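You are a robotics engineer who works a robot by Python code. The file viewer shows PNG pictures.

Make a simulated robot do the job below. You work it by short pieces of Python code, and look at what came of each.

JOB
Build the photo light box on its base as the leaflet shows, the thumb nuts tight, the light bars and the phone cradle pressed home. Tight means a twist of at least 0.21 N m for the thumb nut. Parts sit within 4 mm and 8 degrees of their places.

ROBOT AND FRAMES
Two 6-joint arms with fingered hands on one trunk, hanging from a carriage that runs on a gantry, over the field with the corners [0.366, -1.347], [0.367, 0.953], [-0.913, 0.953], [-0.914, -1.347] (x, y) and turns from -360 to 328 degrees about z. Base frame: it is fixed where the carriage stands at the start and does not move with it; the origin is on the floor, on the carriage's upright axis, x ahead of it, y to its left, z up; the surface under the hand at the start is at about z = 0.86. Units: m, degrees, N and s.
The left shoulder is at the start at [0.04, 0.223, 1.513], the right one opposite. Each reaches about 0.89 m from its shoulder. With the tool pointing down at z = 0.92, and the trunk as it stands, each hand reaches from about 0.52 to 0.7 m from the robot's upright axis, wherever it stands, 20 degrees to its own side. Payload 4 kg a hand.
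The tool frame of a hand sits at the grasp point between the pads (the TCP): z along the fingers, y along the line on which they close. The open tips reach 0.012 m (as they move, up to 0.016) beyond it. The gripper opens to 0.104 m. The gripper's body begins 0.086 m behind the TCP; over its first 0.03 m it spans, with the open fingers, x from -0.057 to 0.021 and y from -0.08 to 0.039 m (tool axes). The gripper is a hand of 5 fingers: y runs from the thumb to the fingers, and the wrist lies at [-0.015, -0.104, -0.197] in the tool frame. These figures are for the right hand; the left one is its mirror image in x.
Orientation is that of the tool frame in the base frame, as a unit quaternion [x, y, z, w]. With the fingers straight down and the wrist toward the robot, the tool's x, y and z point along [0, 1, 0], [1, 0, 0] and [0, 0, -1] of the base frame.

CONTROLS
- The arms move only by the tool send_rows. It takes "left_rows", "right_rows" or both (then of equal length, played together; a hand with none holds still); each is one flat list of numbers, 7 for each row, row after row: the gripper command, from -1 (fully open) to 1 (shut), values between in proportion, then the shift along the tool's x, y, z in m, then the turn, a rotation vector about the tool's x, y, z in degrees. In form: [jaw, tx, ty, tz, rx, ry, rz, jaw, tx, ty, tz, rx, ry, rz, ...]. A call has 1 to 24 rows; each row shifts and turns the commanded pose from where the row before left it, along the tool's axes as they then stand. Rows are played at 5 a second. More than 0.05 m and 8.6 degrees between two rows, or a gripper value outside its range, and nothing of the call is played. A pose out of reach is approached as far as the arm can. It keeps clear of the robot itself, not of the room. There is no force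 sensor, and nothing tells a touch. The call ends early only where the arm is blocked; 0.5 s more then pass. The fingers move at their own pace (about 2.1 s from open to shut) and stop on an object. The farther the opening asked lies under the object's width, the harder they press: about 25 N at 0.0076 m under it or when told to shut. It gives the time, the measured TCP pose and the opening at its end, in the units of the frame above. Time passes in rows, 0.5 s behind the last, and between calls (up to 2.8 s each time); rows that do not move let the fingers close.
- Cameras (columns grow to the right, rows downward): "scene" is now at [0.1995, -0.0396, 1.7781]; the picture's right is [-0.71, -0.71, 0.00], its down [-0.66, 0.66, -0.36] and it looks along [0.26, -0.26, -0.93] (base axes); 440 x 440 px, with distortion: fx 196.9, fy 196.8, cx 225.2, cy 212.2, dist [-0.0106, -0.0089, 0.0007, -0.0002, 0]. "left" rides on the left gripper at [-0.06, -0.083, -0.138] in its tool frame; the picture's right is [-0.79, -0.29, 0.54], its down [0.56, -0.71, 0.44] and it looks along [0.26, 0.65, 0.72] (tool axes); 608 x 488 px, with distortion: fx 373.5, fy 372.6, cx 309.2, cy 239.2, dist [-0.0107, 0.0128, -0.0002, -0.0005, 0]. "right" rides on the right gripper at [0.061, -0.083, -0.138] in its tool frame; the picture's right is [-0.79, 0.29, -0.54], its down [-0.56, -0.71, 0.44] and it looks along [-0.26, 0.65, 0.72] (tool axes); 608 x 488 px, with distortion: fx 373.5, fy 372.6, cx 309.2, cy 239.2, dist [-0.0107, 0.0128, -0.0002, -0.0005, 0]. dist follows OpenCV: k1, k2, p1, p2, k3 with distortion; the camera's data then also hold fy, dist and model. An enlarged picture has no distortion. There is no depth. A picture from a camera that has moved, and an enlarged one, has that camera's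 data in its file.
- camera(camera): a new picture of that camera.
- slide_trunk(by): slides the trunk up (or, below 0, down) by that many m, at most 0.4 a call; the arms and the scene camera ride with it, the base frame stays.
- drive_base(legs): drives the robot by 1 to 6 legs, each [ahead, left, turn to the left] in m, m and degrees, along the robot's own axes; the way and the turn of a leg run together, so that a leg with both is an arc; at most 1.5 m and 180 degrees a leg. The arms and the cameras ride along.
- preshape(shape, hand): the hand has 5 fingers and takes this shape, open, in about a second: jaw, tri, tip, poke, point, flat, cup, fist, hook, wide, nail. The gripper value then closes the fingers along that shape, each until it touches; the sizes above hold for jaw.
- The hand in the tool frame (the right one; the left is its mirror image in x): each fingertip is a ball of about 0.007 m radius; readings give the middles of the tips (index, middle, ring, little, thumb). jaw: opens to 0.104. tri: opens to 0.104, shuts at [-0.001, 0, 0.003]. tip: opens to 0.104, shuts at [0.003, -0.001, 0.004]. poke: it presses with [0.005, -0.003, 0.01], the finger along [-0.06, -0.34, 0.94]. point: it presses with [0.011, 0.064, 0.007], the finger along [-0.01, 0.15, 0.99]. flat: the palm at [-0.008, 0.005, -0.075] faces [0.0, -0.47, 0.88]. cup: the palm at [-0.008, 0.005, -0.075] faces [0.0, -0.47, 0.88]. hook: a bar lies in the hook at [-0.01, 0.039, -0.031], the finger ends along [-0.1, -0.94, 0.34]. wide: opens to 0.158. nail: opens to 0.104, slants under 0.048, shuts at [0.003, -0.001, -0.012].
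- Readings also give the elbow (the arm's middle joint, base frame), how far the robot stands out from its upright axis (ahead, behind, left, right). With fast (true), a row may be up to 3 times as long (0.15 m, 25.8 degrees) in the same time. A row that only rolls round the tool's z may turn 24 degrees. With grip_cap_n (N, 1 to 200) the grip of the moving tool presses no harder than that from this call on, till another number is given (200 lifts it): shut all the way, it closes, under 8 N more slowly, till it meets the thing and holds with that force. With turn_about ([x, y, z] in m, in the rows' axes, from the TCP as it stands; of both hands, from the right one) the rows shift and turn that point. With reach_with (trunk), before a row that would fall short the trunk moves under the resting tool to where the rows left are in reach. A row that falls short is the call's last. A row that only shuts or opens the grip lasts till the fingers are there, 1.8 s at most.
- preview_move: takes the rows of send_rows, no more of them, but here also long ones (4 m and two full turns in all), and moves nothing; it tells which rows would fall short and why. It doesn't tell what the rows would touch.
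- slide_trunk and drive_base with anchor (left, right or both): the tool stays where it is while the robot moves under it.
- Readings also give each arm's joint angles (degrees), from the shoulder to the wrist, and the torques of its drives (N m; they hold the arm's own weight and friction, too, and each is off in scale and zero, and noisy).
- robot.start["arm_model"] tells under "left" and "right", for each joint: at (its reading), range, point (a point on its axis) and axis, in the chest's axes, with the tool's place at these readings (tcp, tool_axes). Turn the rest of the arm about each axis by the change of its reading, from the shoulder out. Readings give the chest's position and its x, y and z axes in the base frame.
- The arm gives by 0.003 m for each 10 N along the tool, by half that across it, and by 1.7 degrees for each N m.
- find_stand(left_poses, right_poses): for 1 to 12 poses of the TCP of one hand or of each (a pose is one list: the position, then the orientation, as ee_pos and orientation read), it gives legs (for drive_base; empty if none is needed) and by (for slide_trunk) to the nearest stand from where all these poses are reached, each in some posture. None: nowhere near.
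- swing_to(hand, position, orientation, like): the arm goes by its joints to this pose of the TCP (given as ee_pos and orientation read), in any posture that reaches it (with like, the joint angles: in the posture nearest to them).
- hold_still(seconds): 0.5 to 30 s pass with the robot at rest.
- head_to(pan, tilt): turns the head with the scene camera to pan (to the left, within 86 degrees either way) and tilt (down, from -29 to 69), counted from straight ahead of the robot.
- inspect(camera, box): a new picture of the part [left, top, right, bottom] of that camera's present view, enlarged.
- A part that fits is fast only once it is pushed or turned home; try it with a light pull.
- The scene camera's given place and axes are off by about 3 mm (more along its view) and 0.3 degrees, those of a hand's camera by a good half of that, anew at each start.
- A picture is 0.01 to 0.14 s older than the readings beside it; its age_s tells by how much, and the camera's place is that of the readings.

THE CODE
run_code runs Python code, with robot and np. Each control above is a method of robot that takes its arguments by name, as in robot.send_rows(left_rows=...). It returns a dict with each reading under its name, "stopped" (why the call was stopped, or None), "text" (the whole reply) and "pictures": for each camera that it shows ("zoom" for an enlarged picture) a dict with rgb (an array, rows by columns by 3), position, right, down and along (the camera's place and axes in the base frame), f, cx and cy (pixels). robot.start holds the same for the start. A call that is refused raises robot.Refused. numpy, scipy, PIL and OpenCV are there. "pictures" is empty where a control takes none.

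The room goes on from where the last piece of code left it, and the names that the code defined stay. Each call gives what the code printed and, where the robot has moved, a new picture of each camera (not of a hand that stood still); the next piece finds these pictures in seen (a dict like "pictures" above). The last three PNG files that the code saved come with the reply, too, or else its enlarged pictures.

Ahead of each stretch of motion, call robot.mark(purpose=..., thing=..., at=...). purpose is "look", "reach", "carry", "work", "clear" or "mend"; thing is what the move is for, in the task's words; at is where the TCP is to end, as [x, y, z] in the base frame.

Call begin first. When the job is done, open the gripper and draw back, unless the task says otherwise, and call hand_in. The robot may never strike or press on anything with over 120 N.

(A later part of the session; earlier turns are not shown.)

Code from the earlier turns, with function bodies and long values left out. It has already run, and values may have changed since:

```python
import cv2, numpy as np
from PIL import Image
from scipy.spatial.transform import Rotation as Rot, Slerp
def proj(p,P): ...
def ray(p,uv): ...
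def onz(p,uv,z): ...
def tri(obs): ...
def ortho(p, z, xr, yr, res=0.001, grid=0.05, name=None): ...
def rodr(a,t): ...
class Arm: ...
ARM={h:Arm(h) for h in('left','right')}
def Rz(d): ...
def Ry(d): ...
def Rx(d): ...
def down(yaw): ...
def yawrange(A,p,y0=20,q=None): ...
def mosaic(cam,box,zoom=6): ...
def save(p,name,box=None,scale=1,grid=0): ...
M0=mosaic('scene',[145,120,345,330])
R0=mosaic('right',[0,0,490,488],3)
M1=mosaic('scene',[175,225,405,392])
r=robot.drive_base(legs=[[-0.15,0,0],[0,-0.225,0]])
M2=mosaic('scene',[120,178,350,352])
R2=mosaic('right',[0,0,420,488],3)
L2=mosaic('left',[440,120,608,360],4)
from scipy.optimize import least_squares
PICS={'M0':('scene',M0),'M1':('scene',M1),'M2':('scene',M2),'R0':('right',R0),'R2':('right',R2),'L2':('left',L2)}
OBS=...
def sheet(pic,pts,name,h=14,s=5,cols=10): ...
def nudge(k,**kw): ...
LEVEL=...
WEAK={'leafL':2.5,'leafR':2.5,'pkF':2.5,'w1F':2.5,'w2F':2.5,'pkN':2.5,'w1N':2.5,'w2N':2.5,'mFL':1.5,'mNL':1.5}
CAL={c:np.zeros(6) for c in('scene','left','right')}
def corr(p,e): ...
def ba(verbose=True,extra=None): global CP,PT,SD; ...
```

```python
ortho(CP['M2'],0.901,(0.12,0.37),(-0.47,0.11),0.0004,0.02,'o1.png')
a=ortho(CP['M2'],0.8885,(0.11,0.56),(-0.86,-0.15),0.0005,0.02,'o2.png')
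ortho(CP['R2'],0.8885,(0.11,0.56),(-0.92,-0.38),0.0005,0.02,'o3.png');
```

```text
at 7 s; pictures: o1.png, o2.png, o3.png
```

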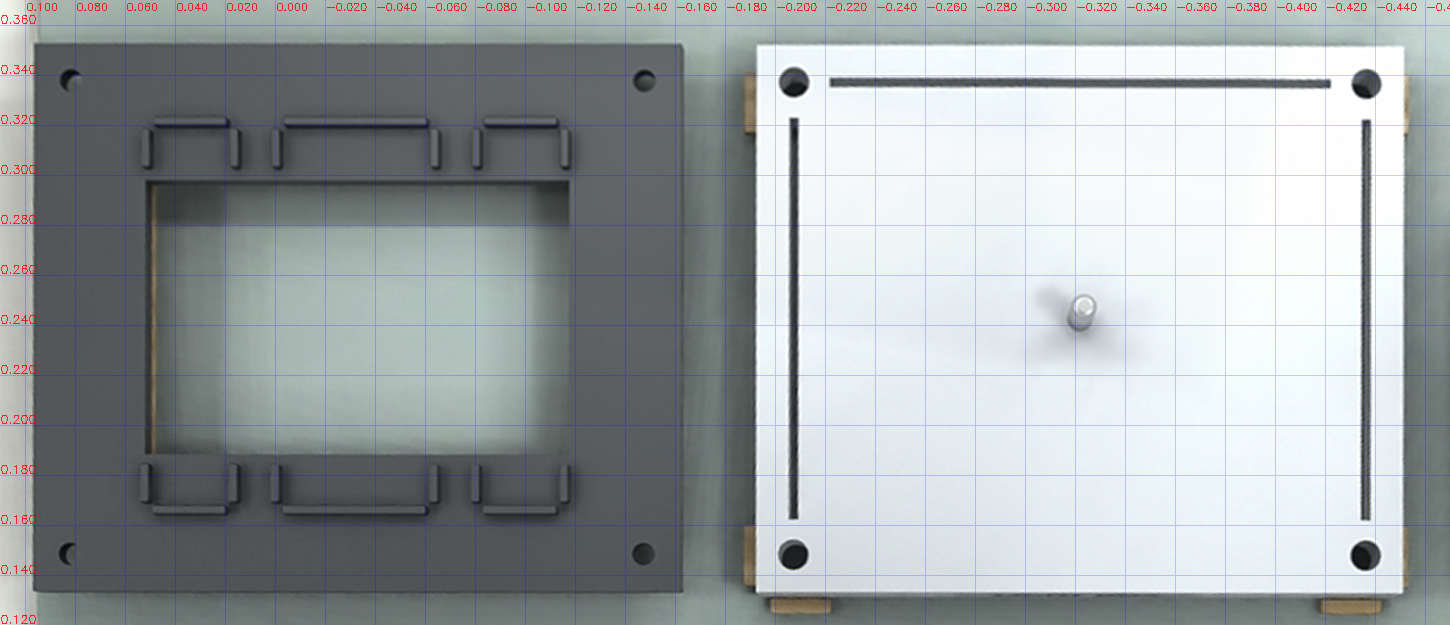

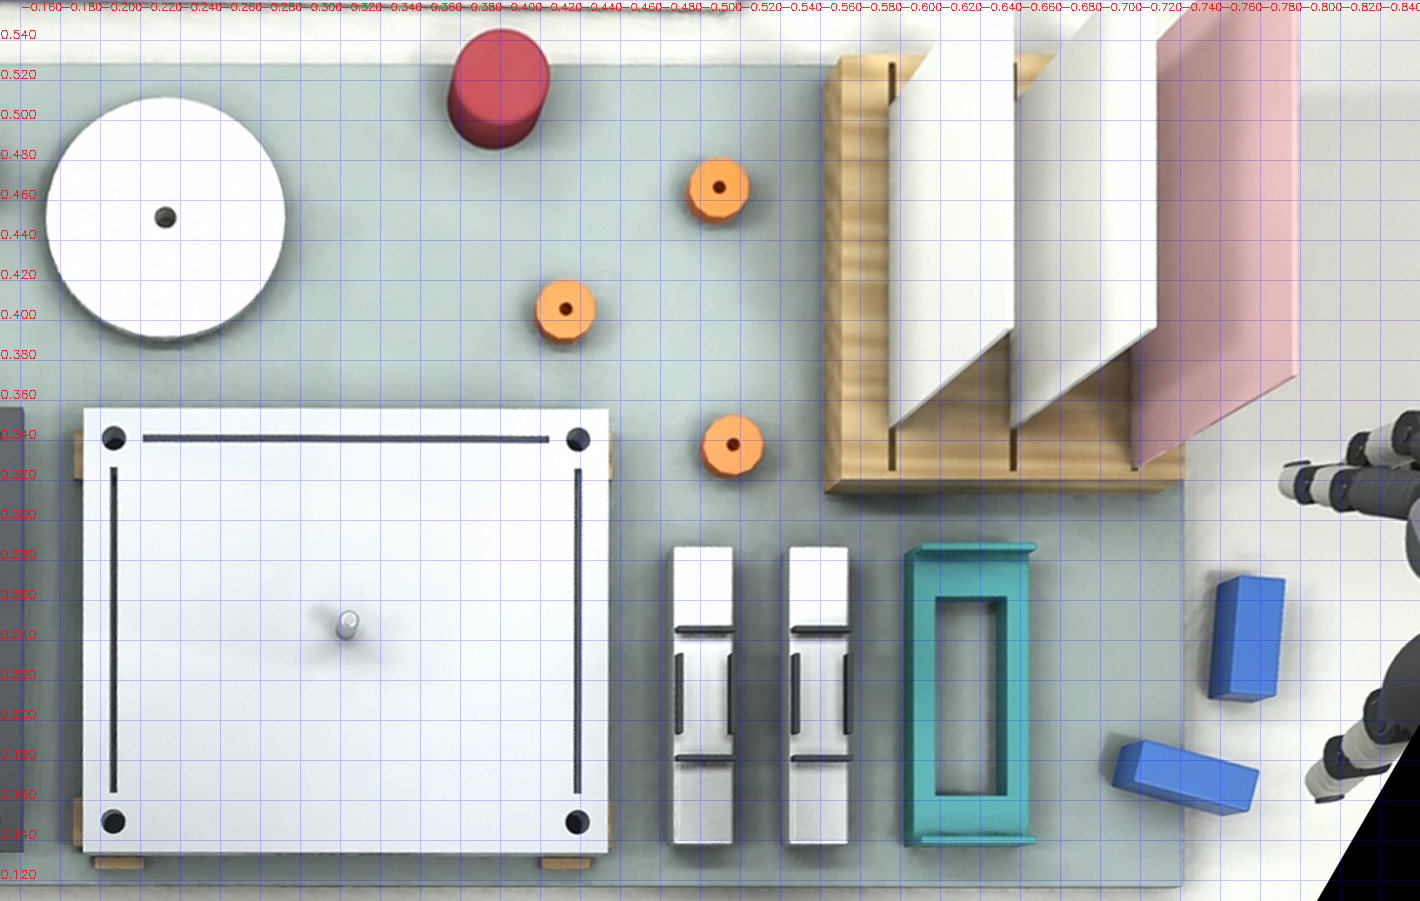

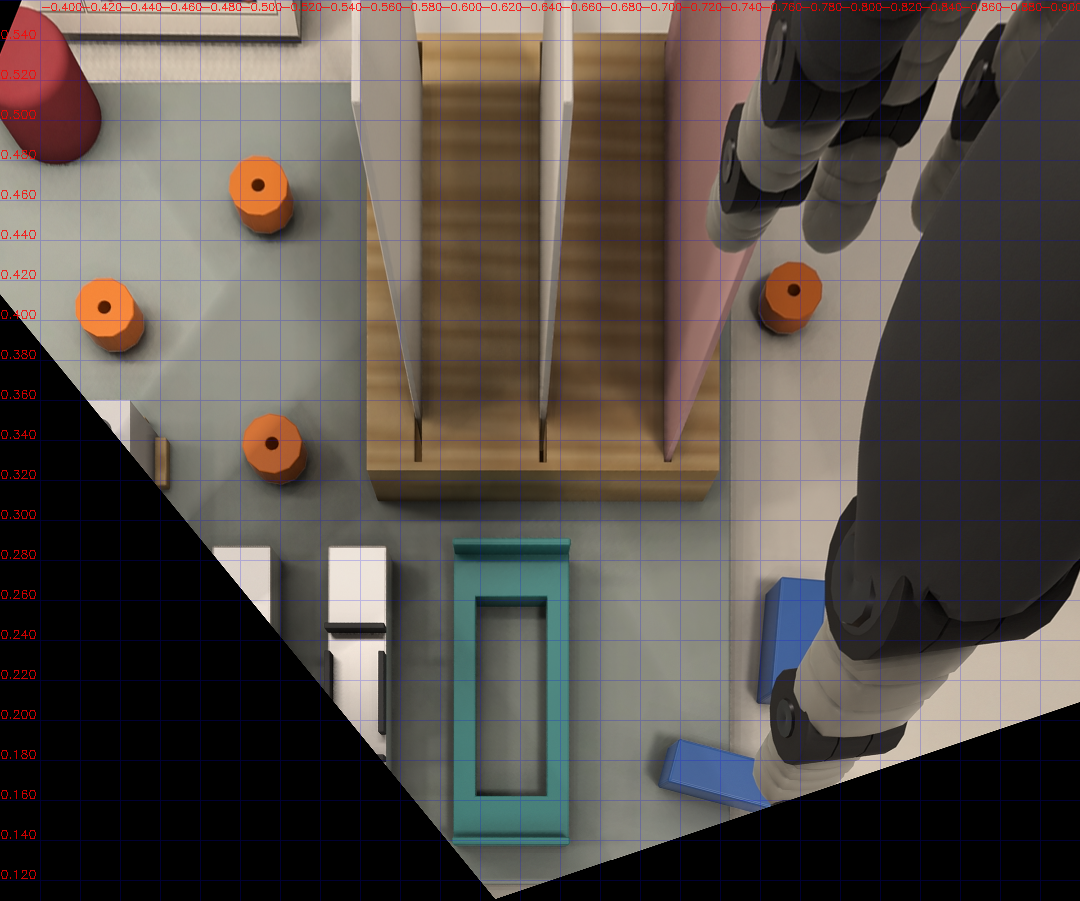

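```python
def brodr(a,t):
    K=np.array([[0,-a[2],a[1]],[a[2],0,-a[0]],[-a[1],a[0],0]])
    return np.eye(3)+np.sin(t)[:,None,None]*K+(1-np.cos(t))[:,None,None]*(K@K)
def bfk(s,Q):
    n=len(Q); R=np.tile(np.eye(3),(n,1,1)); t=np.zeros((n,3)); pts=[];axs=[]
    for i in range(6):
        pts.append(R@s.pt[i]+t); axs.append(R@s.ax[i])
        Ri=brodr(s.ax[i],np.radians(Q[:,i]-s.q0[i])); ti=s.pt[i]-Ri@s.pt[i]
        t=np.einsum('nij,nj->ni',R,ti)+t; R=R@Ri
    return R@s.tcp+t,R@s.R0,np.stack(pts,1),np.stack(axs,1)
def bik(s,P,Rt,Q,it=30):
    Q=Q.copy()
    for _ in range(it):
        p,R,pts,axs=bfk(s,Q)
        e=np.c_[P-p,0.3*Rot.from_matrix(Rt@R.transpose(0,2,1)).as_rotvec()]
        J=np.concatenate([np.cross(axs,p[:,None]-pts),0.3*axs],2).transpose(0,2,1)
        dq=np.linalg.solve(J.transpose(0,2,1)@J+1e-4*np.eye(6),np.einsum('nij,ni->nj',J,e)[...,None])[...,0]
        dq*=np.minimum(1,0.35/np.maximum(np.abs(dq).max(1),1e-9))[:,None]
        Q=np.clip(Q+np.degrees(dq),s.rng[:,0],s.rng[:,1])
    err=np.linalg.norm(e,axis=1); sv=np.linalg.svd(J,compute_uv=False)[:,-1]
    lim=np.minimum(Q-s.rng[:,0],s.rng[:,1]-Q).min(1)
    return Q,err<5e-4,sv,lim
def score(h,poses,stands):
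    # stands: n x 4 (x,y,heading,chest z); returns min over the path of a margin
    st=np.atleast_2d(np.array(stands,float)); n=len(st); Rb=Rot.from_euler('z',st[:,2:3],degrees=True).as_matrix()
    Q=np.tile([10,35,95,10,-60,0.],(n,1)); m=np.full(n,9.); prev=None
    for p,R in poses:
        if prev is None: seq=[(p,R)]
        else:
            k=int(max(1,np.linalg.norm(p-prev[0])/0.12,np.degrees(Rot.from_matrix(R@prev[1].T).magnitude())/25)); sl=Slerp([0,1],Rot.from_matrix([prev[1],R]))
            seq=[(prev[0]+(np.array(p)-prev[0])*i/k,sl(i/k).as_matrix()) for i in range(1,k+1)]
        for pp,RR in seq:
            P=np.einsum('nji,nj->ni',Rb,np.array(pp)-st[:,[0,1,3]]); Rt=Rb.transpose(0,2,1)@RR
            Q,ok,sv,lim=bik(ARM[h],P,Rt,Q,25 if prev is None else 10)
            m=np.minimum(m,np.where(ok,np.minimum(sv/0.06,lim/15),-1))
        prev=(np.array(p),R)
    return m
def grid(xs,ys,hs,zs): return np.array(np.meshgrid(xs,ys,hs,zs,indexing='ij')).reshape(4,-1).T
def best(G,m,k=4):
    i=np.argsort(-m)[:k]; return [(G[j].round(3).tolist(),round(float(m[j]),2)) for j in i]
V=lambda *a:np.array(a,float)
G=grid([-0.166],[-0.25],[0],[1.51,1.47,1.43,1.39,1.35])
for h in('right','left'):
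    for yaw in(0,20,40,60,80):
        y=yaw*(1 if h=='right' else -1)
        print(h,y,'tt',score(h,[(V(.452,-.232,.95),down(y)),(V(.452,-.232,.885),down(y)),(V(.452,-.232,.96),down(y)),(V(.243,-.322,.96),down(y)),(V(.243,-.322,.91),down(y))],G).round(2),
          'red',score(h,[(V(.515,-.398,.95),down(y)),(V(.515,-.398,.89),down(y)),(V(.515,-.398,.96),down(y)),(V(.243,-.322,.98),down(y)),(V(.243,-.322,.93),down(y))],G).round(2))
save(R0,'a.png',box=(0,330,330,800),scale=2)
```

```text
right 0 tt [-1. -1. -1. -1. -1.] red [-1. -1. -1. -1. -1.]
right 20 tt [-1. -1. -1. -1. -1.] red [-1. -1. -1. -1. -1.]
right 40 tt [-1. -1. -1. -1. -1.] red [-1. -1. -1. -1. -1.]
right 60 tt [-1. -1. -1. -1. -1.] red [-1. -1. -1. -1. -1.]
right 80 tt [-1. -1. -1. -1. -1.] red [-1. -1. -1. -1. -1.]
left 0 tt [-1. -1. -1. -1. -1.] red [-1. -1. -1. -1. -1.]
left -20 tt [-1. -1. -1. -1. -1.] red [-1. -1. -1. -1. -1.]
left -40 tt [-1. -1. -1. -1. -1.] red [-1. -1. -1. -1. -1.]
left -60 tt [-1. -1. -1. -1. -1.] red [-1. -1. -1. -1. -1.]
left -80 tt [-1. -1. -1. -1. -1.] red [-1. -1. -1. -1. -1.]
at 7 s; pictures: a.png
```

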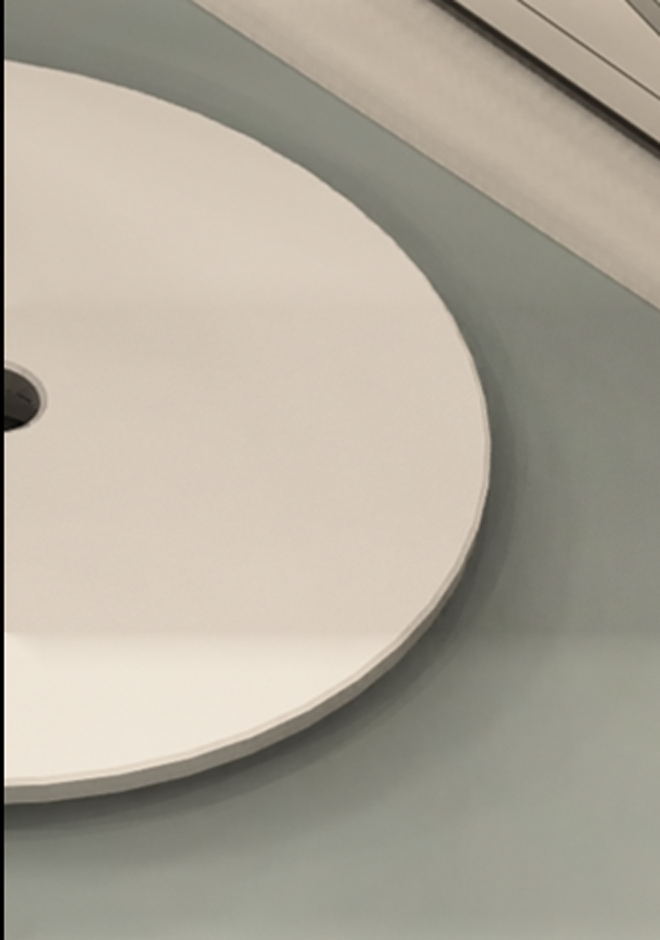

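```python
xs=np.arange(0.25,0.76,0.05); ys=np.arange(0.15,-0.66,-0.05)
def rmap(dz,R):
    G=np.array([[-x,-y,0,-dz] for x in xs[::-1] for y in ys]); m=score('right',[(V(0,0,0),R)],G).reshape(len(xs),len(ys))
    return [''.join('.' if v<0 else str(min(9,int(v*5))) for v in row) for row in m]
print('columns y from +0.15 to -0.65, step .05')
for dz in(-0.62,-0.52,-0.42,-0.32):
    ms=[rmap(dz,down(y)) for y in(-90,-45,0,45,90,120)]
    print('dz',dz,' yaws -90,-45,0,45,90,120')
    for i,x in enumerate(xs[::-1]): print('%.2f'%x,' | '.join(m[i] for m in ms))
```

```text
columns y from +0.15 to -0.65, step .05
dz -0.62  yaws -90,-45,0,45,90,120
0.75 ................. | ................. | ................. | ................. | ................. | .................
0.70 ................. | ................. | ................. | ................. | ................. | .................
0.65 ................. | ................. | ................. | ................. | ................. | .................
0.60 ................. | ......234432..... | ...012356653..... | ....23331........ | ................. | .................
0.55 ........0221..... | .....0134666541.. | ....0135688753... | ...12467654...... | ................. | .................
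0.50 ......023566541.. | ......1246887763. | .....0246898753.. | ...0135798752.... | ..02355541....... | .................
0.45 ......0134688764. | ......02468888874 | .....02469987653. | ....1357998753... | ...135687641..... | ...1345542.......
0.40 .......0246899875 | .......1358998875 | ......13699876542 | ....02589987652.. | ...0246998753.... | ...024444443.....
0.35 .......0246899987 | .......1358898876 | ......03699875443 | .....2589987764.. | ....1468998753... | ....133333344....
0.30 ........136899998 | .......0258888765 | ......03699865433 | .....14898776653. | ....13699998651.. | ....0333334444...
0.25 ........136899999 | .......0257777654 | .......2698754323 | .....14898765554. | ....03699998764.. | ....02333455553..
dz -0.52  yaws -90,-45,0,45,90,120
0.75 ................. | ................. | ................. | ................. | ................. | .................
0.70 ................. | ................. | .....234431...... | ................. | ................. | .................
0.65 ................. | .....013466542... | ....013568764.... | ...1245543....... | ................. | .................
0.60 .......2344430... | ......1246788752. | .....1246899763.. | ...023578764..... | ....0210......... | .................
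0.55 ......0134687652. | ......01358999863 | ......2469999863. | ....1357998752... | ..013566542...... | .....110.........
0.50 .......0246899864 | .......1358999986 | ......13699998753 | ....02579998753.. | ...0245555541.... | ...12221112......
0.45 .......0246889987 | .......0258999998 | ......03699998765 | .....14799998652. | ....1444555552... | ...0100..0001....
0.40 ........136788998 | ........148999997 | .......2699997654 | .....04899988764. | ....03445666652.. | ....0......000...
0.35 ........036778998 | ........148999876 | .......1588875433 | ......38887766553 | .....23457887641. | ..........01111..
0.30 .........25778887 | ........048987654 | .......0567753211 | ......36676543443 | .....23578776653. | .........0223221.
0.25 .........15888765 | .........37775321 | .......055642...0 | ......244553..... | .....135666555541 | ........024565431
dz -0.42  yaws -90,-45,0,45,90,120
0.75 ................. | ................. | .....13333....... | ................. | ................. | .................
0.70 ................. | .....013466542... | ....013568764.... | ...1345542....... | ................. | .................
0.65 .......234443.... | ......0246798752. | .....0246899863.. | ...023578764..... | .....00.......... | .................
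0.60 ......0134677652. | .......1357999874 | ......1469999864. | ....1357998753... | ..013544442...... | .................
0.55 .......0245567864 | .......0258999987 | ......03699999864 | .....2579998763.. | ...0232222222.... | ...110...........
0.50 ........144445687 | ........258999987 | .......2699988765 | .....14789987653. | ....1111122222... | .................
0.45 ........033334578 | ........148988776 | .......1577765555 | .....037887766542 | ....0.001233322.. | .................
0.40 .........23223466 | .........37765433 | .......0555530... | ......35565433343 | .......024566531. | .................
0.35 .........13212454 | .........35542... | ........2232..... | ......22333....13 | .......0466555441 | ...........00....
0.30 .........032123.. | .........2332.... | ........001...... | ......0001......0 | .......1343212333 | .........0345420.
0.25 ..........4222... | .........111..... | ................. | ................. | .......010.....02 | .........43211231
dz -0.32  yaws -90,-45,0,45,90,120
0.75 ................. | ......234443..... | ....02356653..... | .....121......... | ................. | .................
0.70 ................. | ......124677753.. | .....124689864... | ...024676540..... | ................. | .................
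0.65 ......013456653.. | ......01357998752 | ......2469999763. | ....135777764.... | ..02343331....... | .................
0.60 .......1223345753 | .......0357789986 | ......03688998763 | ....02555667752.. | ...121000001..... | ...10............
0.55 .......0111123466 | ........256667887 | .......2667887765 | .....13345787652. | .............0... | .................
0.50 ........100001236 | ........144457666 | .......1557655444 | .....022467666542 | ...........0..... | .................
0.45 ........00....024 | .........33344310 | .......044430.... | ......01455433343 | .........01221... | .................
0.40 .........0.....23 | .........3223.... | ........111...... | .......012......2 | ........13555520. | .................
0.35 .........1....0.. | .........110..... | ................. | ................. | ........3421.0230 | ..........000....
0.30 ................. | ................. | ................. | ................. | ........0.......2 | .........3320.11.
0.25 ................. | ................. | ................. | ................. | ................. | .........1.......
at 7 s; pictures: none, as the robot has not moved
```

```python
G=grid(np.arange(-0.22,-0.02,0.03),np.arange(-0.18,0.1,0.04),[0,-15],[1.49,1.45,1.41])
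for y in(0,20):
    m1=score('right',[(V(.452,-.232,.885),down(y)),(V(.452,-.232,.96),down(y)),(V(.243,-.322,.96),down(y)),(V(.243,-.322,.91),down(y))],G)
    m2=score('right',[(V(.515,-.398,.89),down(y)),(V(.515,-.398,.96),down(y)),(V(.243,-.322,.98),down(y)),(V(.243,-.322,.93),down(y))],G)
    m=np.minimum(m1,m2); print(y,best(G,m)); k=(G[:,2]==0)&(G[:,3]==1.45); print('  ',best(G[k],m[k]))
G=grid(np.arange(-0.26,-0.08,0.03),np.arange(-0.05,0.3,0.05),[0,-15,-30],[1.53,1.49,1.45])
HO=['hFR','hNR','hFL','hNL']
for y in(-30,0,20):
    ms=[score('right',[(V(*PT[p][:2],1.02),down(y)),(V(*PT[p][:2],1.09),down(y)),(V(*PT[hh][:2],1.09),down(y)),(V(*PT[hh][:2],1.02),down(y))],G) for p,hh in zip(['p4','p3','p2','p1'],HO)]
    m=np.min(ms,0); print(y,best(G,m,3)); 
    k=(G[:,2]==0)
    for mm in ms: print('   ',best(G[k],mm[k],2))
```

```text
0 [([-0.04, 0.06, 0.0, 1.49], 1.24), ([-0.04, 0.02, 0.0, 1.49], 1.24), ([-0.07, 0.02, 0.0, 1.49], 1.2), ([-0.1, 0.02, 0.0, 1.45], 1.12)]
   [([-0.1, 0.02, 0.0, 1.45], 1.12), ([-0.07, 0.06, 0.0, 1.45], 0.99), ([-0.13, -0.02, 0.0, 1.45], 0.99), ([-0.1, 0.06, 0.0, 1.45], 0.94)]
20 [([-0.04, 0.02, 0.0, 1.49], 1.17), ([-0.07, -0.02, 0.0, 1.49], 1.08), ([-0.04, -0.02, 0.0, 1.49], 1.07), ([-0.1, -0.02, 0.0, 1.45], 1.01)]
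   [([-0.1, -0.02, 0.0, 1.45], 1.01), ([-0.07, 0.02, 0.0, 1.45], 0.98), ([-0.1, -0.06, 0.0, 1.45], 0.89), ([-0.13, -0.06, 0.0, 1.45], 0.85)]
-30 [([-0.26, -0.05, 0.0, 1.53], -1.0), ([-0.26, -0.05, 0.0, 1.49], -1.0), ([-0.26, -0.05, 0.0, 1.45], -1.0)]
    [([-0.17, 0.2, 0.0, 1.49], 1.48), ([-0.2, 0.2, 0.0, 1.45], 1.47)]
    [([-0.23, 0.25, 0.0, 1.53], 0.37), ([-0.2, 0.05, 0.0, 1.53], 0.14)]
    [([-0.23, 0.25, 0.0, 1.49], 1.05), ([-0.2, 0.25, 0.0, 1.53], 1.03)]
    [([-0.23, 0.25, 0.0, 1.49], 0.65), ([-0.2, 0.25, 0.0, 1.53], 0.64)]
0 [([-0.26, -0.05, 0.0, 1.53], -1.0), ([-0.26, -0.05, 0.0, 1.49], -1.0), ([-0.26, -0.05, 0.0, 1.45], -1.0)]
    [([-0.2, 0.15, 0.0, 1.45], 1.38), ([-0.17, 0.15, 0.0, 1.49], 1.36)]
    [([-0.23, 0.25, 0.0, 1.53], 0.58), ([-0.23, 0.05, 0.0, 1.53], 0.23)]
    [([-0.23, 0.25, 0.0, 1.45], 1.37), ([-0.2, 0.25, 0.0, 1.53], 1.37)]
    [([-0.23, 0.2, 0.0, 1.53], 0.66), ([-0.23, 0.25, 0.0, 1.53], 0.59)]
20 [([-0.26, -0.05, 0.0, 1.53], -1.0), ([-0.26, -0.05, 0.0, 1.49], -1.0), ([-0.26, -0.05, 0.0, 1.45], -1.0)]
    [([-0.2, 0.1, 0.0, 1.45], 1.37), ([-0.17, 0.1, 0.0, 1.49], 1.36)]
    [([-0.2, 0.25, 0.0, 1.53], 0.59), ([-0.23, 0.25, 0.0, 1.49], 0.51)]
    [([-0.17, 0.25, 0.0, 1.53], 1.65), ([-0.14, 0.25, 0.0, 1.53], 1.64)]
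    [([-0.23, 0.15, 0.0, 1.49], 0.54), ([-0.26, 0.15, 0.0, 1.45], 0.54)]
at 7 s; pictures: none, as the robot has not moved
```

```python
last=r
def meas(h,rr=None):
    rr=rr or last
    return np.array(rr[h+'_ee_pos']),Rot.from_quat(rr[h+'_orientation']).as_matrix()
CMD={h:meas(h) for h in('left','right')}; GR={'left':-1.,'right':-1.}; SHAPE={'left':'jaw','right':'jaw'}
def gval(h,w): return float(np.clip(1-2*w/(0.158 if SHAPE[h]=='wide' else 0.104),-1,1))
def W(p,R=None,g=None,v=0.045,b=0.02): return dict(p=None if p is None else np.array(p,float),R=R,g=g,v=v,b=b)
def plan(h,wps,n=None,acc=0.014):
    P=[CMD[h][0]];Rs=[CMD[h][1]];G=[GR[h]];Vs=[];B=[0]
    for w in wps:
        P.append(P[-1] if w['p'] is None else w['p']); Rs.append(Rs[-1] if w['R'] is None else w['R']); G.append(G[-1] if w['g'] is None else w['g']); Vs.append(w['v']); B.append(w['b'])
    K=0.045/7.8
    L=[max(np.linalg.norm(P[i+1]-P[i]),K*np.degrees(Rot.from_matrix(Rs[i+1]@Rs[i].T).magnitude()),1e-5) for i in range(len(wps))]
    S=np.r_[0,np.cumsum(L)]; s=np.linspace(0,S[-1],2000); P=np.array(P)
    def lin(t): return np.stack([np.interp(t,S,P[:,k]) for k in range(3)],-1)
    pp=lin(s)
    for i in range(1,len(S)-1):
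        b=min(B[i],L[i-1]/2,L[i]/2)
        if b>1e-4:
            m=np.abs(s-S[i])<b; u=((s[m]-S[i]+b)/(2*b))[:,None]
            pp[m]=(1-u)**2*lin(S[i]-b)+2*u*(1-u)*P[i]+u*u*lin(S[i]+b)
    v=np.array(Vs)[np.clip(np.searchsorted(S,s,side='left')-1,0,len(Vs)-1)].astype(float); ds=s[1]-s[0]
    for i in range(1,len(S)-1):
        d1=P[i]-P[i-1];d2=P[i+1]-P[i]
        if min(np.linalg.norm(d1),np.linalg.norm(d2))>1e-4:
            c=d1@d2/np.linalg.norm(d1)/np.linalg.norm(d2); b=min(B[i],L[i-1]/2,L[i]/2)
            if c<0.9: j=np.argmin(np.abs(s-S[i])); v[j]=min(v[j],max(0.006,np.sqrt(acc*b/(1-c))*1.2))
    v[0]=v[-1]=min(v[0],v[-1],0.003)
    for i in range(1,len(v)): v[i]=min(v[i],np.sqrt(v[i-1]**2+2*acc*ds))
    for i in range(len(v)-2,-1,-1): v[i]=min(v[i],np.sqrt(v[i+1]**2+2*acc*ds))
    T=np.r_[0,np.cumsum(ds/((v[1:]+v[:-1])/2))]; n=max(n or 1,int(np.ceil(T[-1])))
    ss=np.interp(np.arange(1,n+1)*T[-1]/n,T,s); ss=np.clip(ss,0,S[-1]); sl=Slerp(S,Rot.from_matrix(Rs))
    return [(np.array([np.interp(t,s,pp[:,k]) for k in range(3)]),sl(t).as_matrix(),float(np.interp(t,S,G))) for t in ss]
def torows(c,seq):
    p,R=c; out=[]
    for p2,R2,g in seq:
        out+=[round(g,4)]+[round(float(x),6) for x in R.T@(p2-p)]+[round(float(x),4) for x in Rot.from_matrix(R.T@R2).as_rotvec(degrees=True)]; p,R=p2,R2
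    return out
def brief(rr,hs):
    for h in hs:
        p,R=meas(h,rr); e=Rot.from_matrix(R@CMD[h][1].T).as_rotvec(degrees=True)
        print(h,'t',rr['clock'],'p',p,'err mm',((p-CMD[h][0])*1000).round(1),'deg',e.round(1),'open',rr[h+'_opening'],'q',rr[h+'_joint angles'],'tq',rr[h+'_joint torques'])
    if rr.get('stopped'): print('STOPPED',rr['stopped'])
def play(seqs,quiet=False,**kw):
    global last
    n=max(len(s) for s in seqs.values()); k=int(np.ceil(n/24)); cuts=np.linspace(0,n,k+1).round().astype(int)
    seqs={h:s+[s[-1]]*(n-len(s)) for h,s in seqs.items()}
    for a,b in zip(cuts[:-1],cuts[1:]):
        last=robot.send_rows(**{h+'_rows':torows(CMD[h],s[a:b]) for h,s in seqs.items()},**kw)
        for h,s in seqs.items(): CMD[h]=s[b-1][:2]; GR[h]=s[b-1][2]
        extra=[l for l in last['text'].split('\n') if not l.startswith(('left_','right_','clock','trunk travel','robot x','stands out','chest ','head pan'))]
        if extra and not quiet: print(extra)
        if last.get('stopped') or any('short' in l for l in extra):
            brief(last,seqs)
            for h in seqs: CMD[h]=meas(h)
            raise RuntimeError('stopped: %s %s'%(last.get('stopped'),extra))
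    if not quiet: brief(last,seqs)
    return last
def plans(**hw):
    n=max(len(plan(h,w)) for h,w in hw.items()); return {h:plan(h,w,n) for h,w in hw.items()}
def go(quiet=False,opts={},**hw): return play(plans(**hw),quiet,**opts)
def prev(**hw):
    s=plans(**hw); n=len(list(s.values())[0]); k=int(np.ceil(n/24))
    t=robot.preview_move(**{h+'_rows':torows(CMD[h],q[::-1][::k][::-1]) for h,q in s.items()})
    print(n,'rows:',t['text'][:600])
def grip(h,g,cap=None,quiet=False):
    hs=[h] if isinstance(h,str) else h
    return play({a:[(CMD[a][0],CMD[a][1],g)] for a in hs},quiet,**({'grip_cap_n':cap} if cap else {}))
def resync():
    for h in CMD: CMD[h]=meas(h)
def stand():
    c=last['chest position']; ax=last['chest axes'][0]
    return np.array([c[0],c[1],np.degrees(np.arctan2(ax[1],ax[0])),c[2]])
def drive_to(*pts,**kw):
    global last
    x,y,hd,_=stand(); legs=[]
    for X,Y in pts:
        d=Rz(-hd)@V(X-x,Y-y,0); legs.append([float(d[0]),float(d[1]),0.]); x,y=X,Y
    last=robot.drive_base(legs=legs,**kw); resync(); print('stand',stand()); brief(last,['left','right'])
def slide_to(z,**kw):
    global last
    last=robot.slide_trunk(by=float(z-stand()[3]),**kw); resync(); print('stand',stand()); brief(last,[])
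def shape(h,s):
    global last
    last=robot.preshape(shape=s,hand=h); SHAPE[h]=s; GR[h]=-1.; print(s,last[h+'_opening'],last[h+'_fingertips'])
print(score('right',[(V(.515,-.398,.89),down(0)),(V(.515,-.398,.96),down(0)),(V(.243,-.322,.98),down(0)),(V(.452,-.232,.885),down(0))],[[-0.07,-0.01,0,1.513],[-0.05,-0.01,0,1.513],[-0.04,-0.03,0,1.513],[-0.04,-0.06,0,1.513]]))
mv=dict(right=[W((0.25,-0.54,1.085),down(0),b=0.06),W((0.33,-0.455,1.0),down(0))],left=[W((0.25,0.15,1.10),down(0))])
prev(**mv)
```

```text
[1.0908 1.1327 0.9583 0.7182]
10 rows: every row is in reach
left fingertips at the last pose, as now bent (base frame): [[0.308, 0.139, 1.097], [0.309, 0.16, 1.096], [0.309, 0.181, 1.1], [0.305, 0.205, 1.118], [0.191, 0.15, 1.098]]
right fingertips at the last pose, as now bent (base frame): [[0.389, -0.445, 0.997], [0.39, -0.466, 0.996], [0.39, -0.487, 1.0], [0.386, -0.511, 1.018], [0.272, -0.456, 0.998]]
at 7 s; pictures: scene
```

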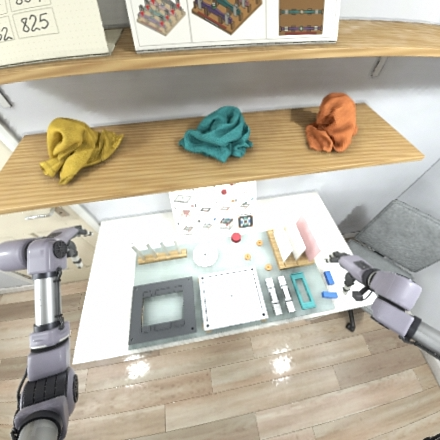

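```python
robot.mark(purpose='reach',thing='turntable',at=[0.452,-0.232,0.965])
go(right=[W((0.25,-0.54,1.085),down(0),b=0.06),W((0.346,-0.472,0.965),down(0))],left=[W((0.25,0.15,1.10),down(0))])
drive_to((-0.06,-0.01))
shape('right','wide')
```

```text
["left joints allow a turn about the tool's z of: [110.0, -100.0]", "right joints allow a turn about the tool's z of: [10.0, -130.0]"]
right t 10.6 p [ 0.3466 -0.4729  0.965 ] err mm [ 0.6 -0.9  0. ] deg [0.1 0.1 0. ] open 0.1037 q [4.6, -7.2, 0.0, 88.6, -7.2, -56.2, 0.1] tq [7.43, -0.62, -0.42, 7.69, -0.81, 1.16, 0.03]
left t 10.6 p [0.2499 0.1515 1.1001] err mm [-0.1  1.5  0.1] deg [-0.1  0.1 -0.2] open 0.1037 q [-16.8, 42.4, 0.0, 122.9, 26.3, -63.9, 24.1] tq [8.7, 11.56, -0.28, 8.06, -1.14, 0.72, 0.22]
stand [-0.0609 -0.0116 -0.1833  1.5131]
left t 12.7 p [0.3549 0.3894 1.1012] err mm [0. 0. 0.] deg [0. 0. 0.] open 0.1037 q [-16.8, 42.4, 0.0, 122.9, 26.3, -63.9, 24.1] tq [9.56, 10.66, -0.25, 8.46, -1.24, 0.65, 0.14]
right t 12.7 p [ 0.4499 -0.2348  0.9651] err mm [0. 0. 0.] deg [0. 0. 0.] open 0.1037 q [4.6, -7.2, 0.0, 88.5, -7.2, -56.2, 0.1] tq [7.34, -0.49, -0.34, 7.69, -0.78, 1.18, 0.01]
wide 0.1473 [[0.014, 0.0839, -0.0163], [-0.0107, 0.0858, -0.015], [-0.0341, 0.0824, -0.0156], [-0.0586, 0.0751, -0.0355], [0.0002, -0.0827, -0.0123]]
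at 14 s; pictures: scene, right, left
```

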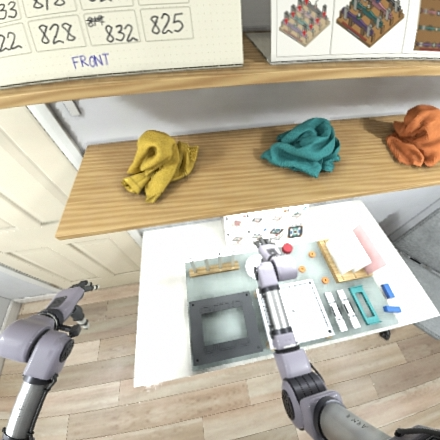

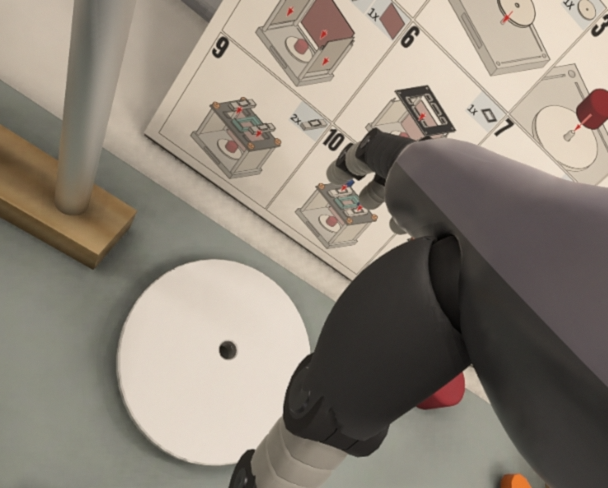

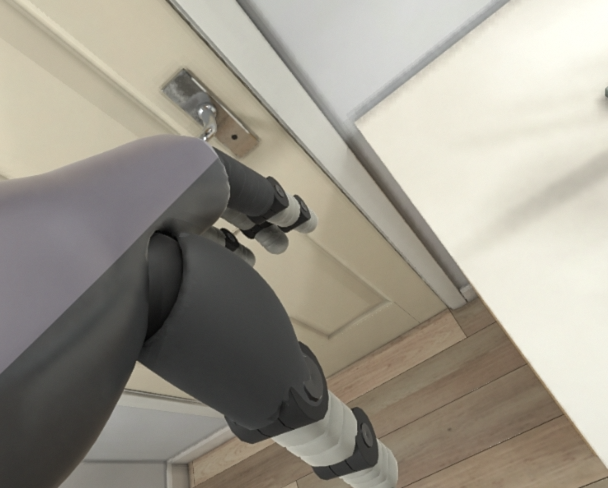

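```python
R3=mosaic('right',[0,0,608,488],3); M3=mosaic('scene',[180,235,410,372])
save(R3,'a.png',grid=100); save(M3,'b.png',grid=100)
```

```text
at 14 s; pictures: a.png, b.png
```

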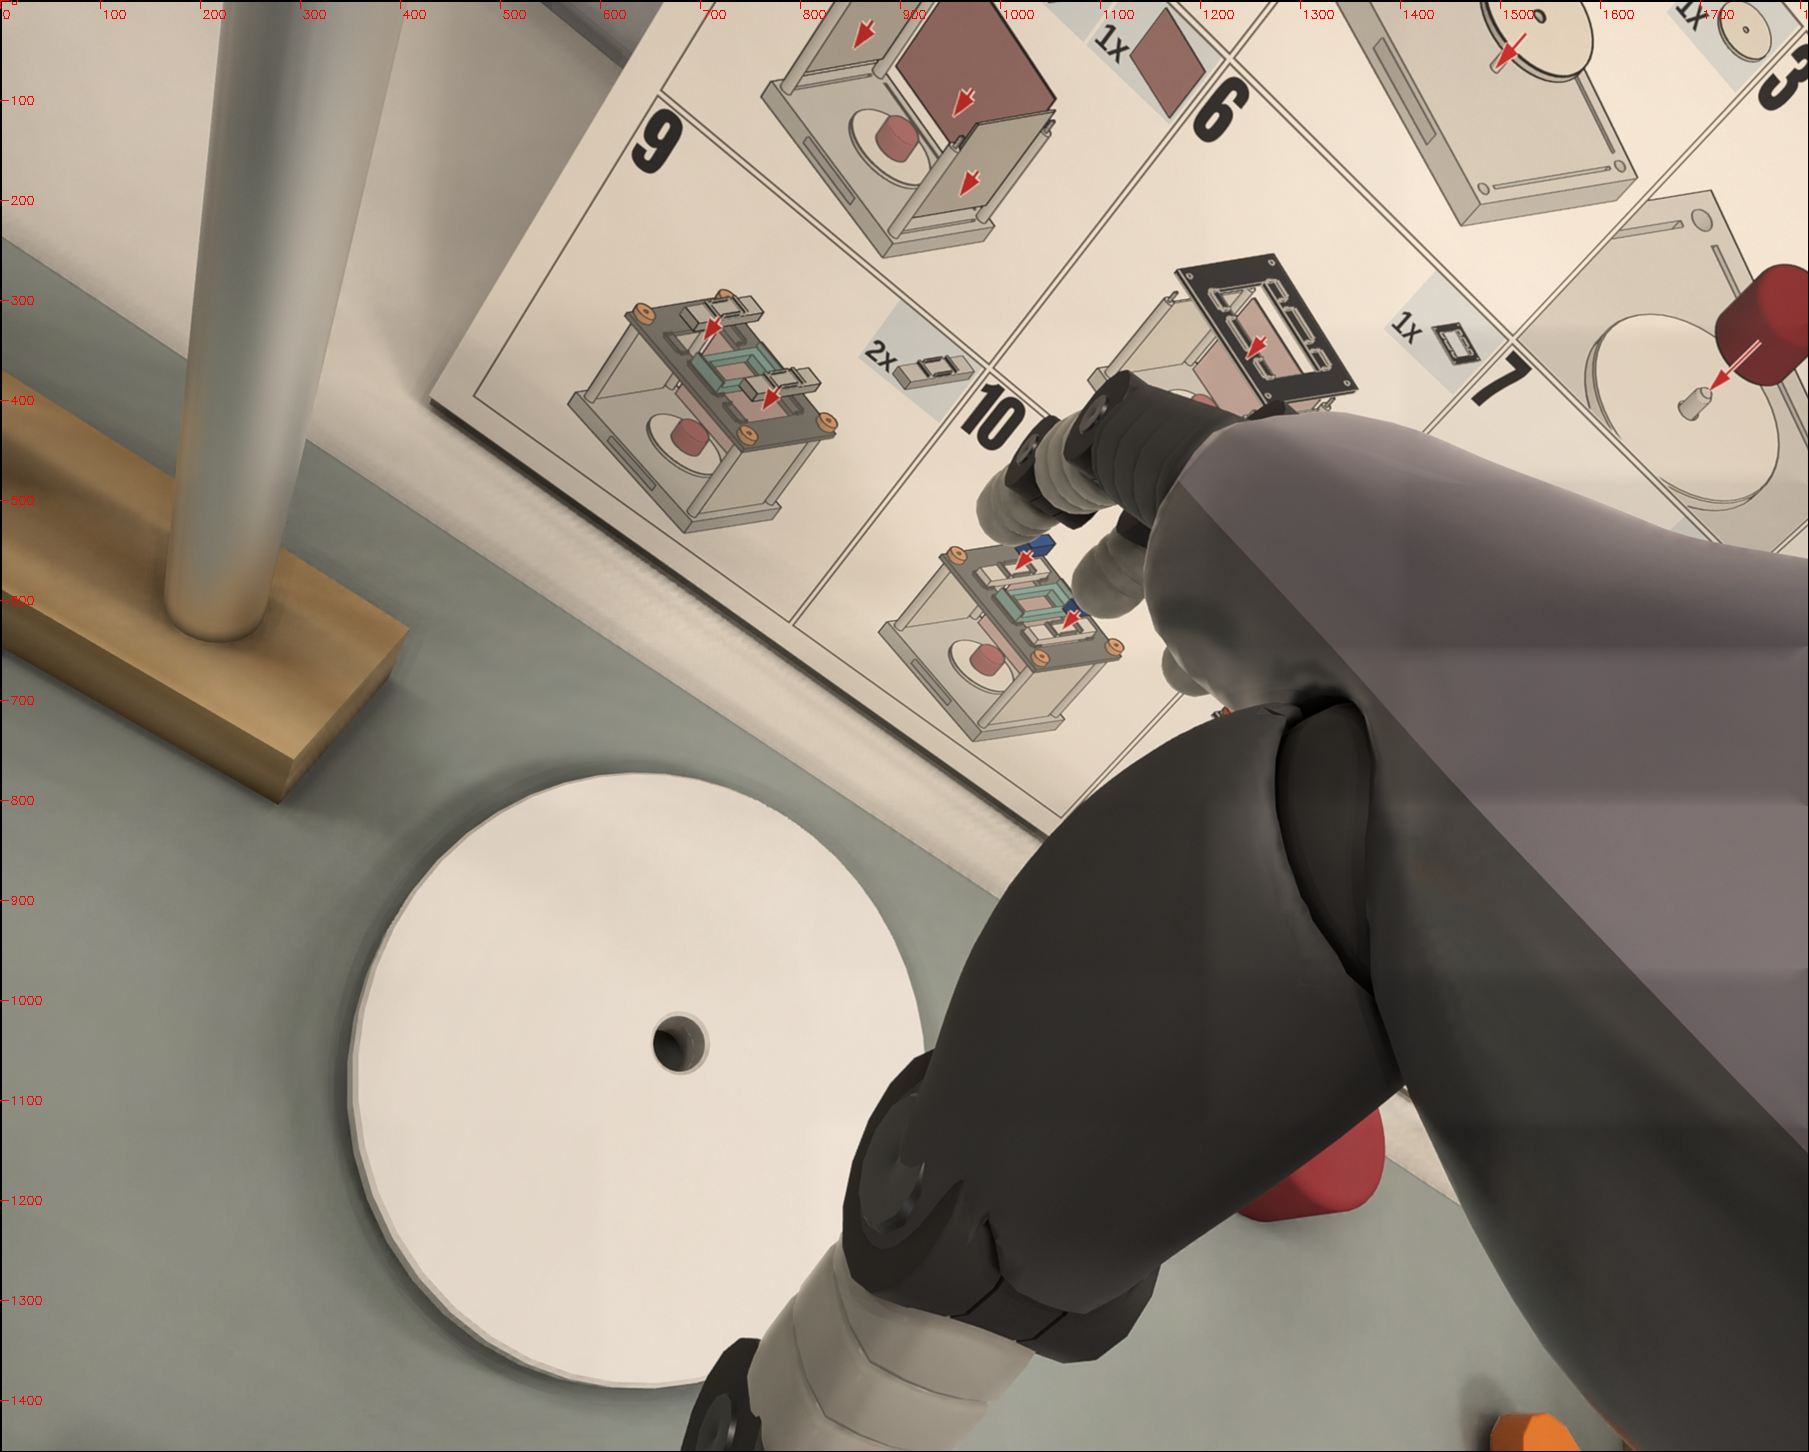

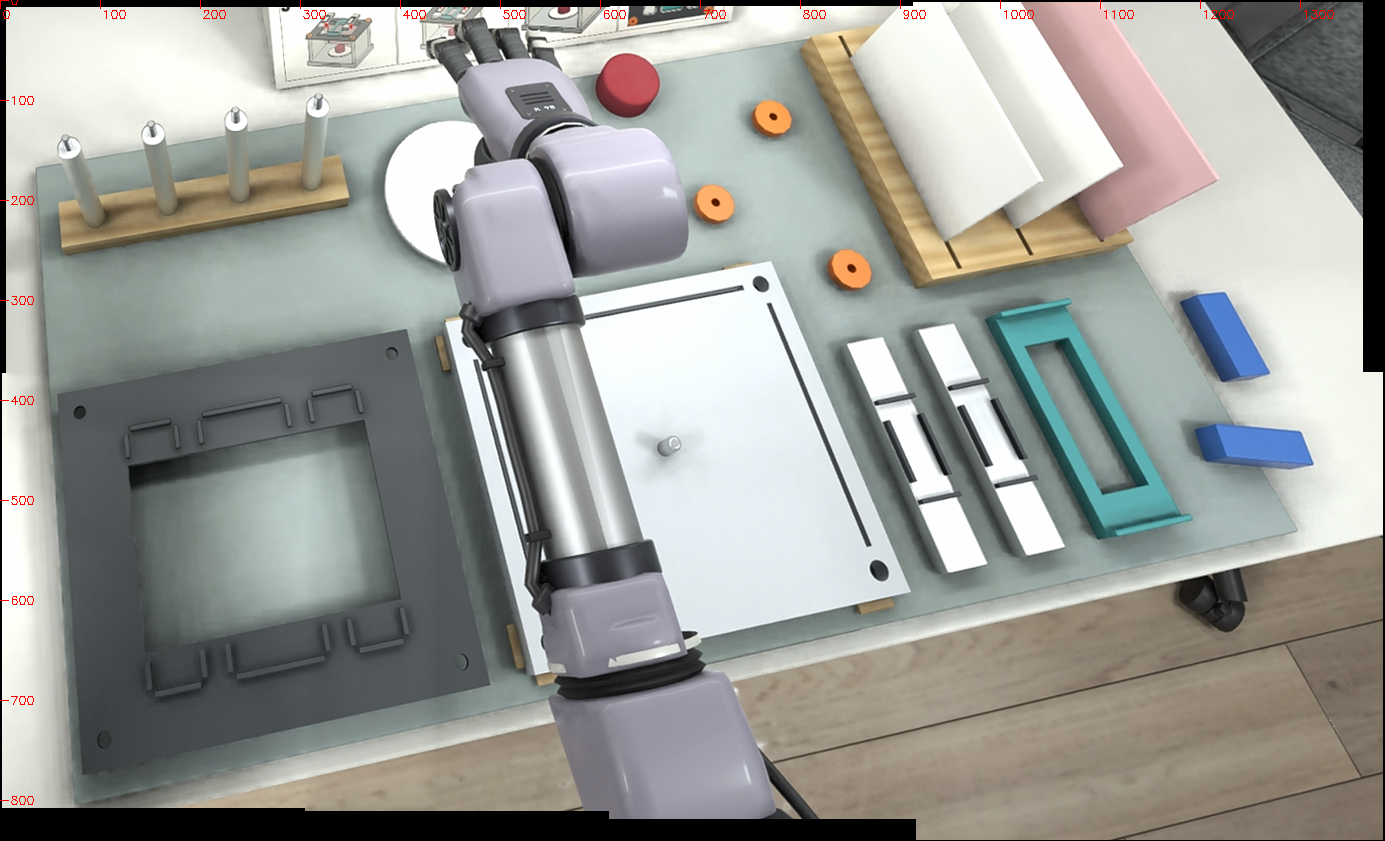

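```python
PICS['R3']=('right',R3); PICS['M3']=('scene',M3)
OBS['R3']=dict(tt=(681,1043),rkNR=(294,759),rkFR=(409,630),rkNRb=(278,803),leafL=(430,401))
OBS['M2'].update(rkFR=(398.5,419),rkNR=(401,458.5),rkNRb=(404.5,468.3),mNR=(1282,776))
OBS['M3']=dict(hFR=(760.5,284),hNR=(879,570),cFR=(771.5,261.5),cNR=(910.5,591.5),nut1=(715,202),nut2=(773,116.5),nut3=(851,268),lFL=(80,412),lFR=(392,353),lNR=(461,662),lNL=(104,740),kFL=(58,394),kFR=(406.5,329),kNR=(489,684.5),kNL=(82,773),
  mFL=(36,168),mNL=(76,804),p1=(65,138),p2=(151,124),p3=(235,110),p4=(318.5,97),pin=(674,443),pkN=(1217,179),w2N=(1121,165),w1N=(1041,181),twFL=(1025,347),twFR=(1067,338.5),twNL=(1103,493),twNR=(1147.5,485),mNR=(1297,530),leafL=(277,88))
LEVEL[4].append('mNR'); LEVEL[4].append('rkNRb'); LEVEL[7]+=['rkNR','rkFR']
sheet(M3,OBS['M3'],'a.png'); sheet(R3,OBS['R3'],'b.png',h=40,s=3,cols=5)
ba()
for n in('tt','pin','hFR','hNL','hFL','hNR','rkNR','rkNRb','mNR','p4','pkN','nut1'): print(n,PT[n],(SD[n]*1000).round(1))
from scipy.ndimage import map_coordinates, gaussian_filter
def rim_pts(p,c,r,angs,w=10,sign=0,ch=None):
    g=p['rgb'].astype(float); g=g.mean(2) if ch is None else g@np.array(ch); g=gaussian_filter(g,0.8); out=[]
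    for a in np.radians(angs):
        u=proj(p,c+r*V(np.cos(a),np.sin(a),0)); t=proj(p,c+r*V(np.cos(a+.01),np.sin(a+.01),0))-u; n=V(t[1],-t[0]); n/=np.linalg.norm(n)
        if n@(u-proj(p,c))<0: n=-n
        s=np.arange(-w,w+.01,.25); q=u+s[:,None]*n
        if q.min()<3 or q[:,0].max()>g.shape[1]-3 or q[:,1].max()>g.shape[0]-3: continue
        d=np.gradient(map_coordinates(g,[q[:,1],q[:,0]],order=1)); d=np.abs(d) if sign==0 else d*sign
        out.append(q[np.argmax(d)])
    return np.array(out)
def fit_circle(sets,c,r,fix_r=False,fix_z=False):
    def f(x):
        rr=r if fix_r else x[3]; zz=c[2] if fix_z else x[2]
        return np.concatenate([np.linalg.norm(onz(p,uv,zz)[:,:2]-x[:2],axis=1)-rr for p,uv in sets])*1000
    s=least_squares(f,np.r_[c,r],loss='soft_l1',f_scale=0.2,x_scale=0.001); return s.x,np.median(np.abs(s.fun))
c=PT['tt']
sets=[(CP['R3'],rim_pts(CP['R3'],c,.06,np.arange(-30,70,4),14,-1)),(CP['R0'],rim_pts(CP['R0'],c,.06,np.arange(-60,30,4),14,-1)),(CP['M2'],rim_pts(CP['M2'],c,.06,np.arange(0,360,5),4,-1)),(CP['M0'],rim_pts(CP['M0'],c,.06,np.arange(0,360,5),4,-1))]
print(fit_circle(sets,c,.06))
```

```text
scene t mm [-0.2554  3.0295 -0.7119] r deg [-0.1779 -0.0615 -0.2295] sd [1.4183 1.4041 1.9109] [0.1016 0.0928 0.1069]
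left t mm [-1.2285  0.2647  1.6797] r deg [ 0.0223 -0.1025  0.003 ] sd [1.3064 1.2082 1.8905] [0.1309 0.1343 0.1415]
right t mm [ 1.9466 -0.1757  0.9075] r deg [-0.0203  0.0726  0.16  ] sd [1.4233 1.2111 1.6813] [0.1273 0.1279 0.1255]
M0 E [ 0.2 -0.2  0.1] [ 0.04  0.01 -0.01] rms 0.38 {}
M1 E [0.1 0.5 0.1] [-0.02  0.   -0.02] rms 0.38 {}
M2 E [-0.5  0.1  0.1] [-0.02 -0.02 -0.01] rms 0.45 {}
R0 E [-0.2 -0.3  0.1] [ 0.03 -0.02  0.01] rms 0.60 {}
R2 E [ 0.5 -0.1 -0.3] [-0.01  0.03  0.04] rms 0.94 {'w1F': [-2.9, 0.4]}
L2 E [-0.3  0.1  0.2] [ 0.01 -0.04  0.  ] rms 0.37 {}
R3 E [0.2 0.4 0.3] [-0.02  0.02  0.01] rms 0.44 {}
M3 E [ 0.1 -0.1 -0.3] [-0.02 -0.    0.  ] rms 0.43 {}
tt [ 0.4518 -0.232   0.8886] [1.6 1.3 2.6]
pin [ 0.2429 -0.3216  0.9263] [1.4 1.4 2.4]
hFR [ 0.3374 -0.4365  0.8999] [1.5 1.5 1.9]
hNL [ 0.1483 -0.207   0.8999] [1.4 1.3 1.9]
hFL [ 0.3377 -0.2071  0.8999] [1.4 1.3 1.9]
hNR [ 0.148  -0.4365  0.8999] [1.5 1.5 1.9]
rkNR [ 0.4595 -0.1426  0.8958] [1.6 1.3 2.4]
rkNRb [ 0.46   -0.1421  0.8733] [1.7 1.3 2.6]
mNR [ 0.1183 -0.7491  0.8733] [1.8 2.4 2.6]
p4 [ 0.4775 -0.1146  1.0621] [1.4 1.2 1.8]
pkN [ 0.3236 -0.7123  1.0325] [2.1 3.6 4.5]
nut1 [ 0.4062 -0.4324  0.8891] [1.6 1.5 2. ]
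(array([ 0.4525, -0.2322,  0.8867,  0.0599]), np.float64(0.10855746027353327))
at 14 s; pictures: a.png, b.png
```

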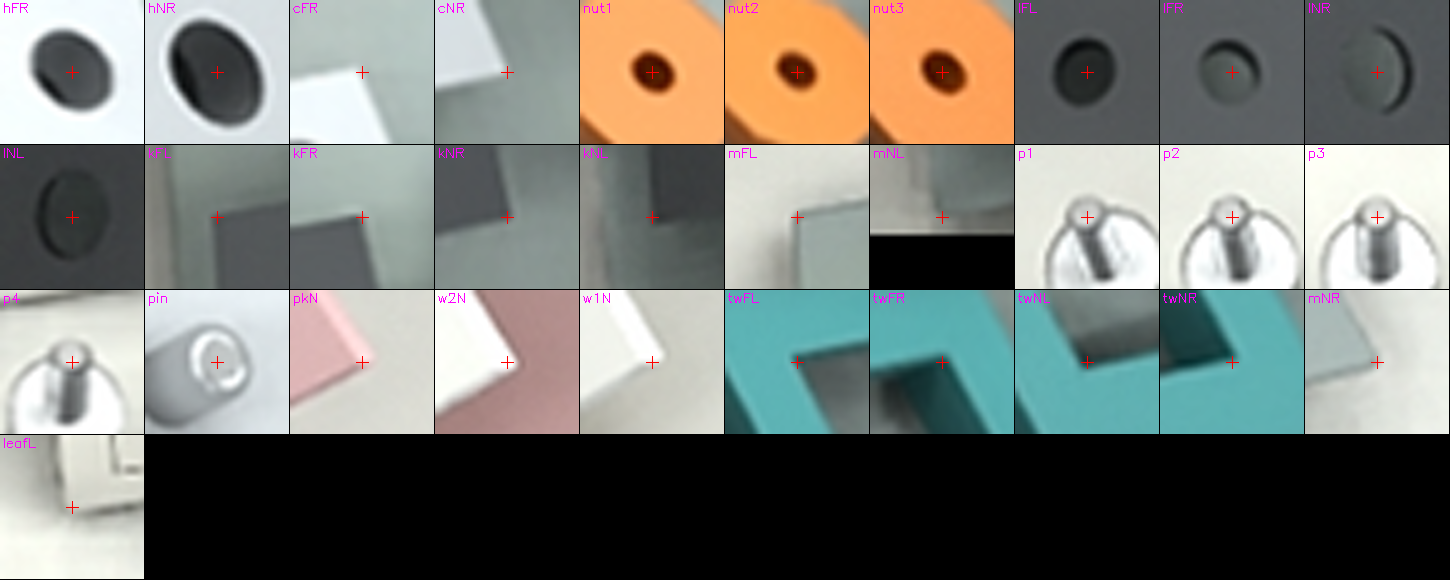

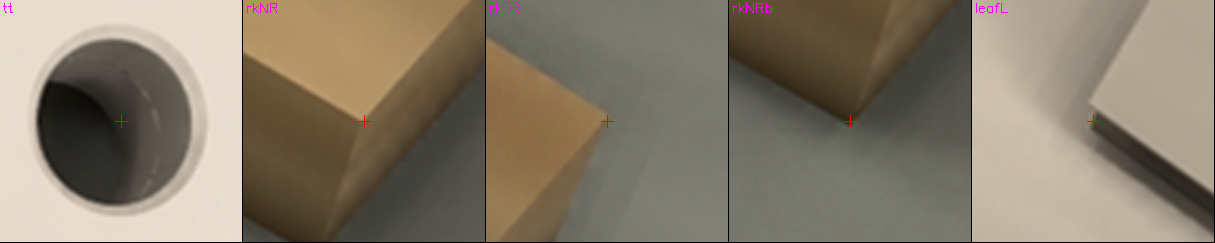

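```python
def circ(im,p,c,r,col=(255,0,0),n=None):
    a=np.linspace(0,2*np.pi,60); c=np.array(c)
    if n is None: n=c-p['position']
    n=np.array(n)/np.linalg.norm(n); e1=np.cross(n,[0.3,0.5,0.1]); e1/=np.linalg.norm(e1); e2=np.cross(n,e1)
    uv=proj(p,c+r*(np.cos(a)[:,None]*e1+np.sin(a)[:,None]*e2)); cv2.polylines(im,[(uv*16).astype(np.int32)],True,col,1,cv2.LINE_AA,4)
def tips(h,rr=None):
    rr=rr or last; p,R=meas(h,rr); return p+np.array(rr[h+'_fingertips'])@R.T
im=R0['rgb'].copy()
for t in tips('right',robot.start):
    circ(im,R0,t,.007,(0,0,255)); circ(im,corr(R0,CAL['right']),t,.007,(255,0,0))
save(im,'a.png',box=(850,540,1200,840),scale=3)
im=R2['rgb'].copy()
for t in tips('right',r):
    circ(im,R2,t,.007,(0,0,255)); circ(im,corr(R2,CAL['right']),t,.007,(255,0,0))
save(im,'b.png',box=(560,1200,960,1452),scale=2)
```

```text
at 14 s; pictures: a.png, b.png
```

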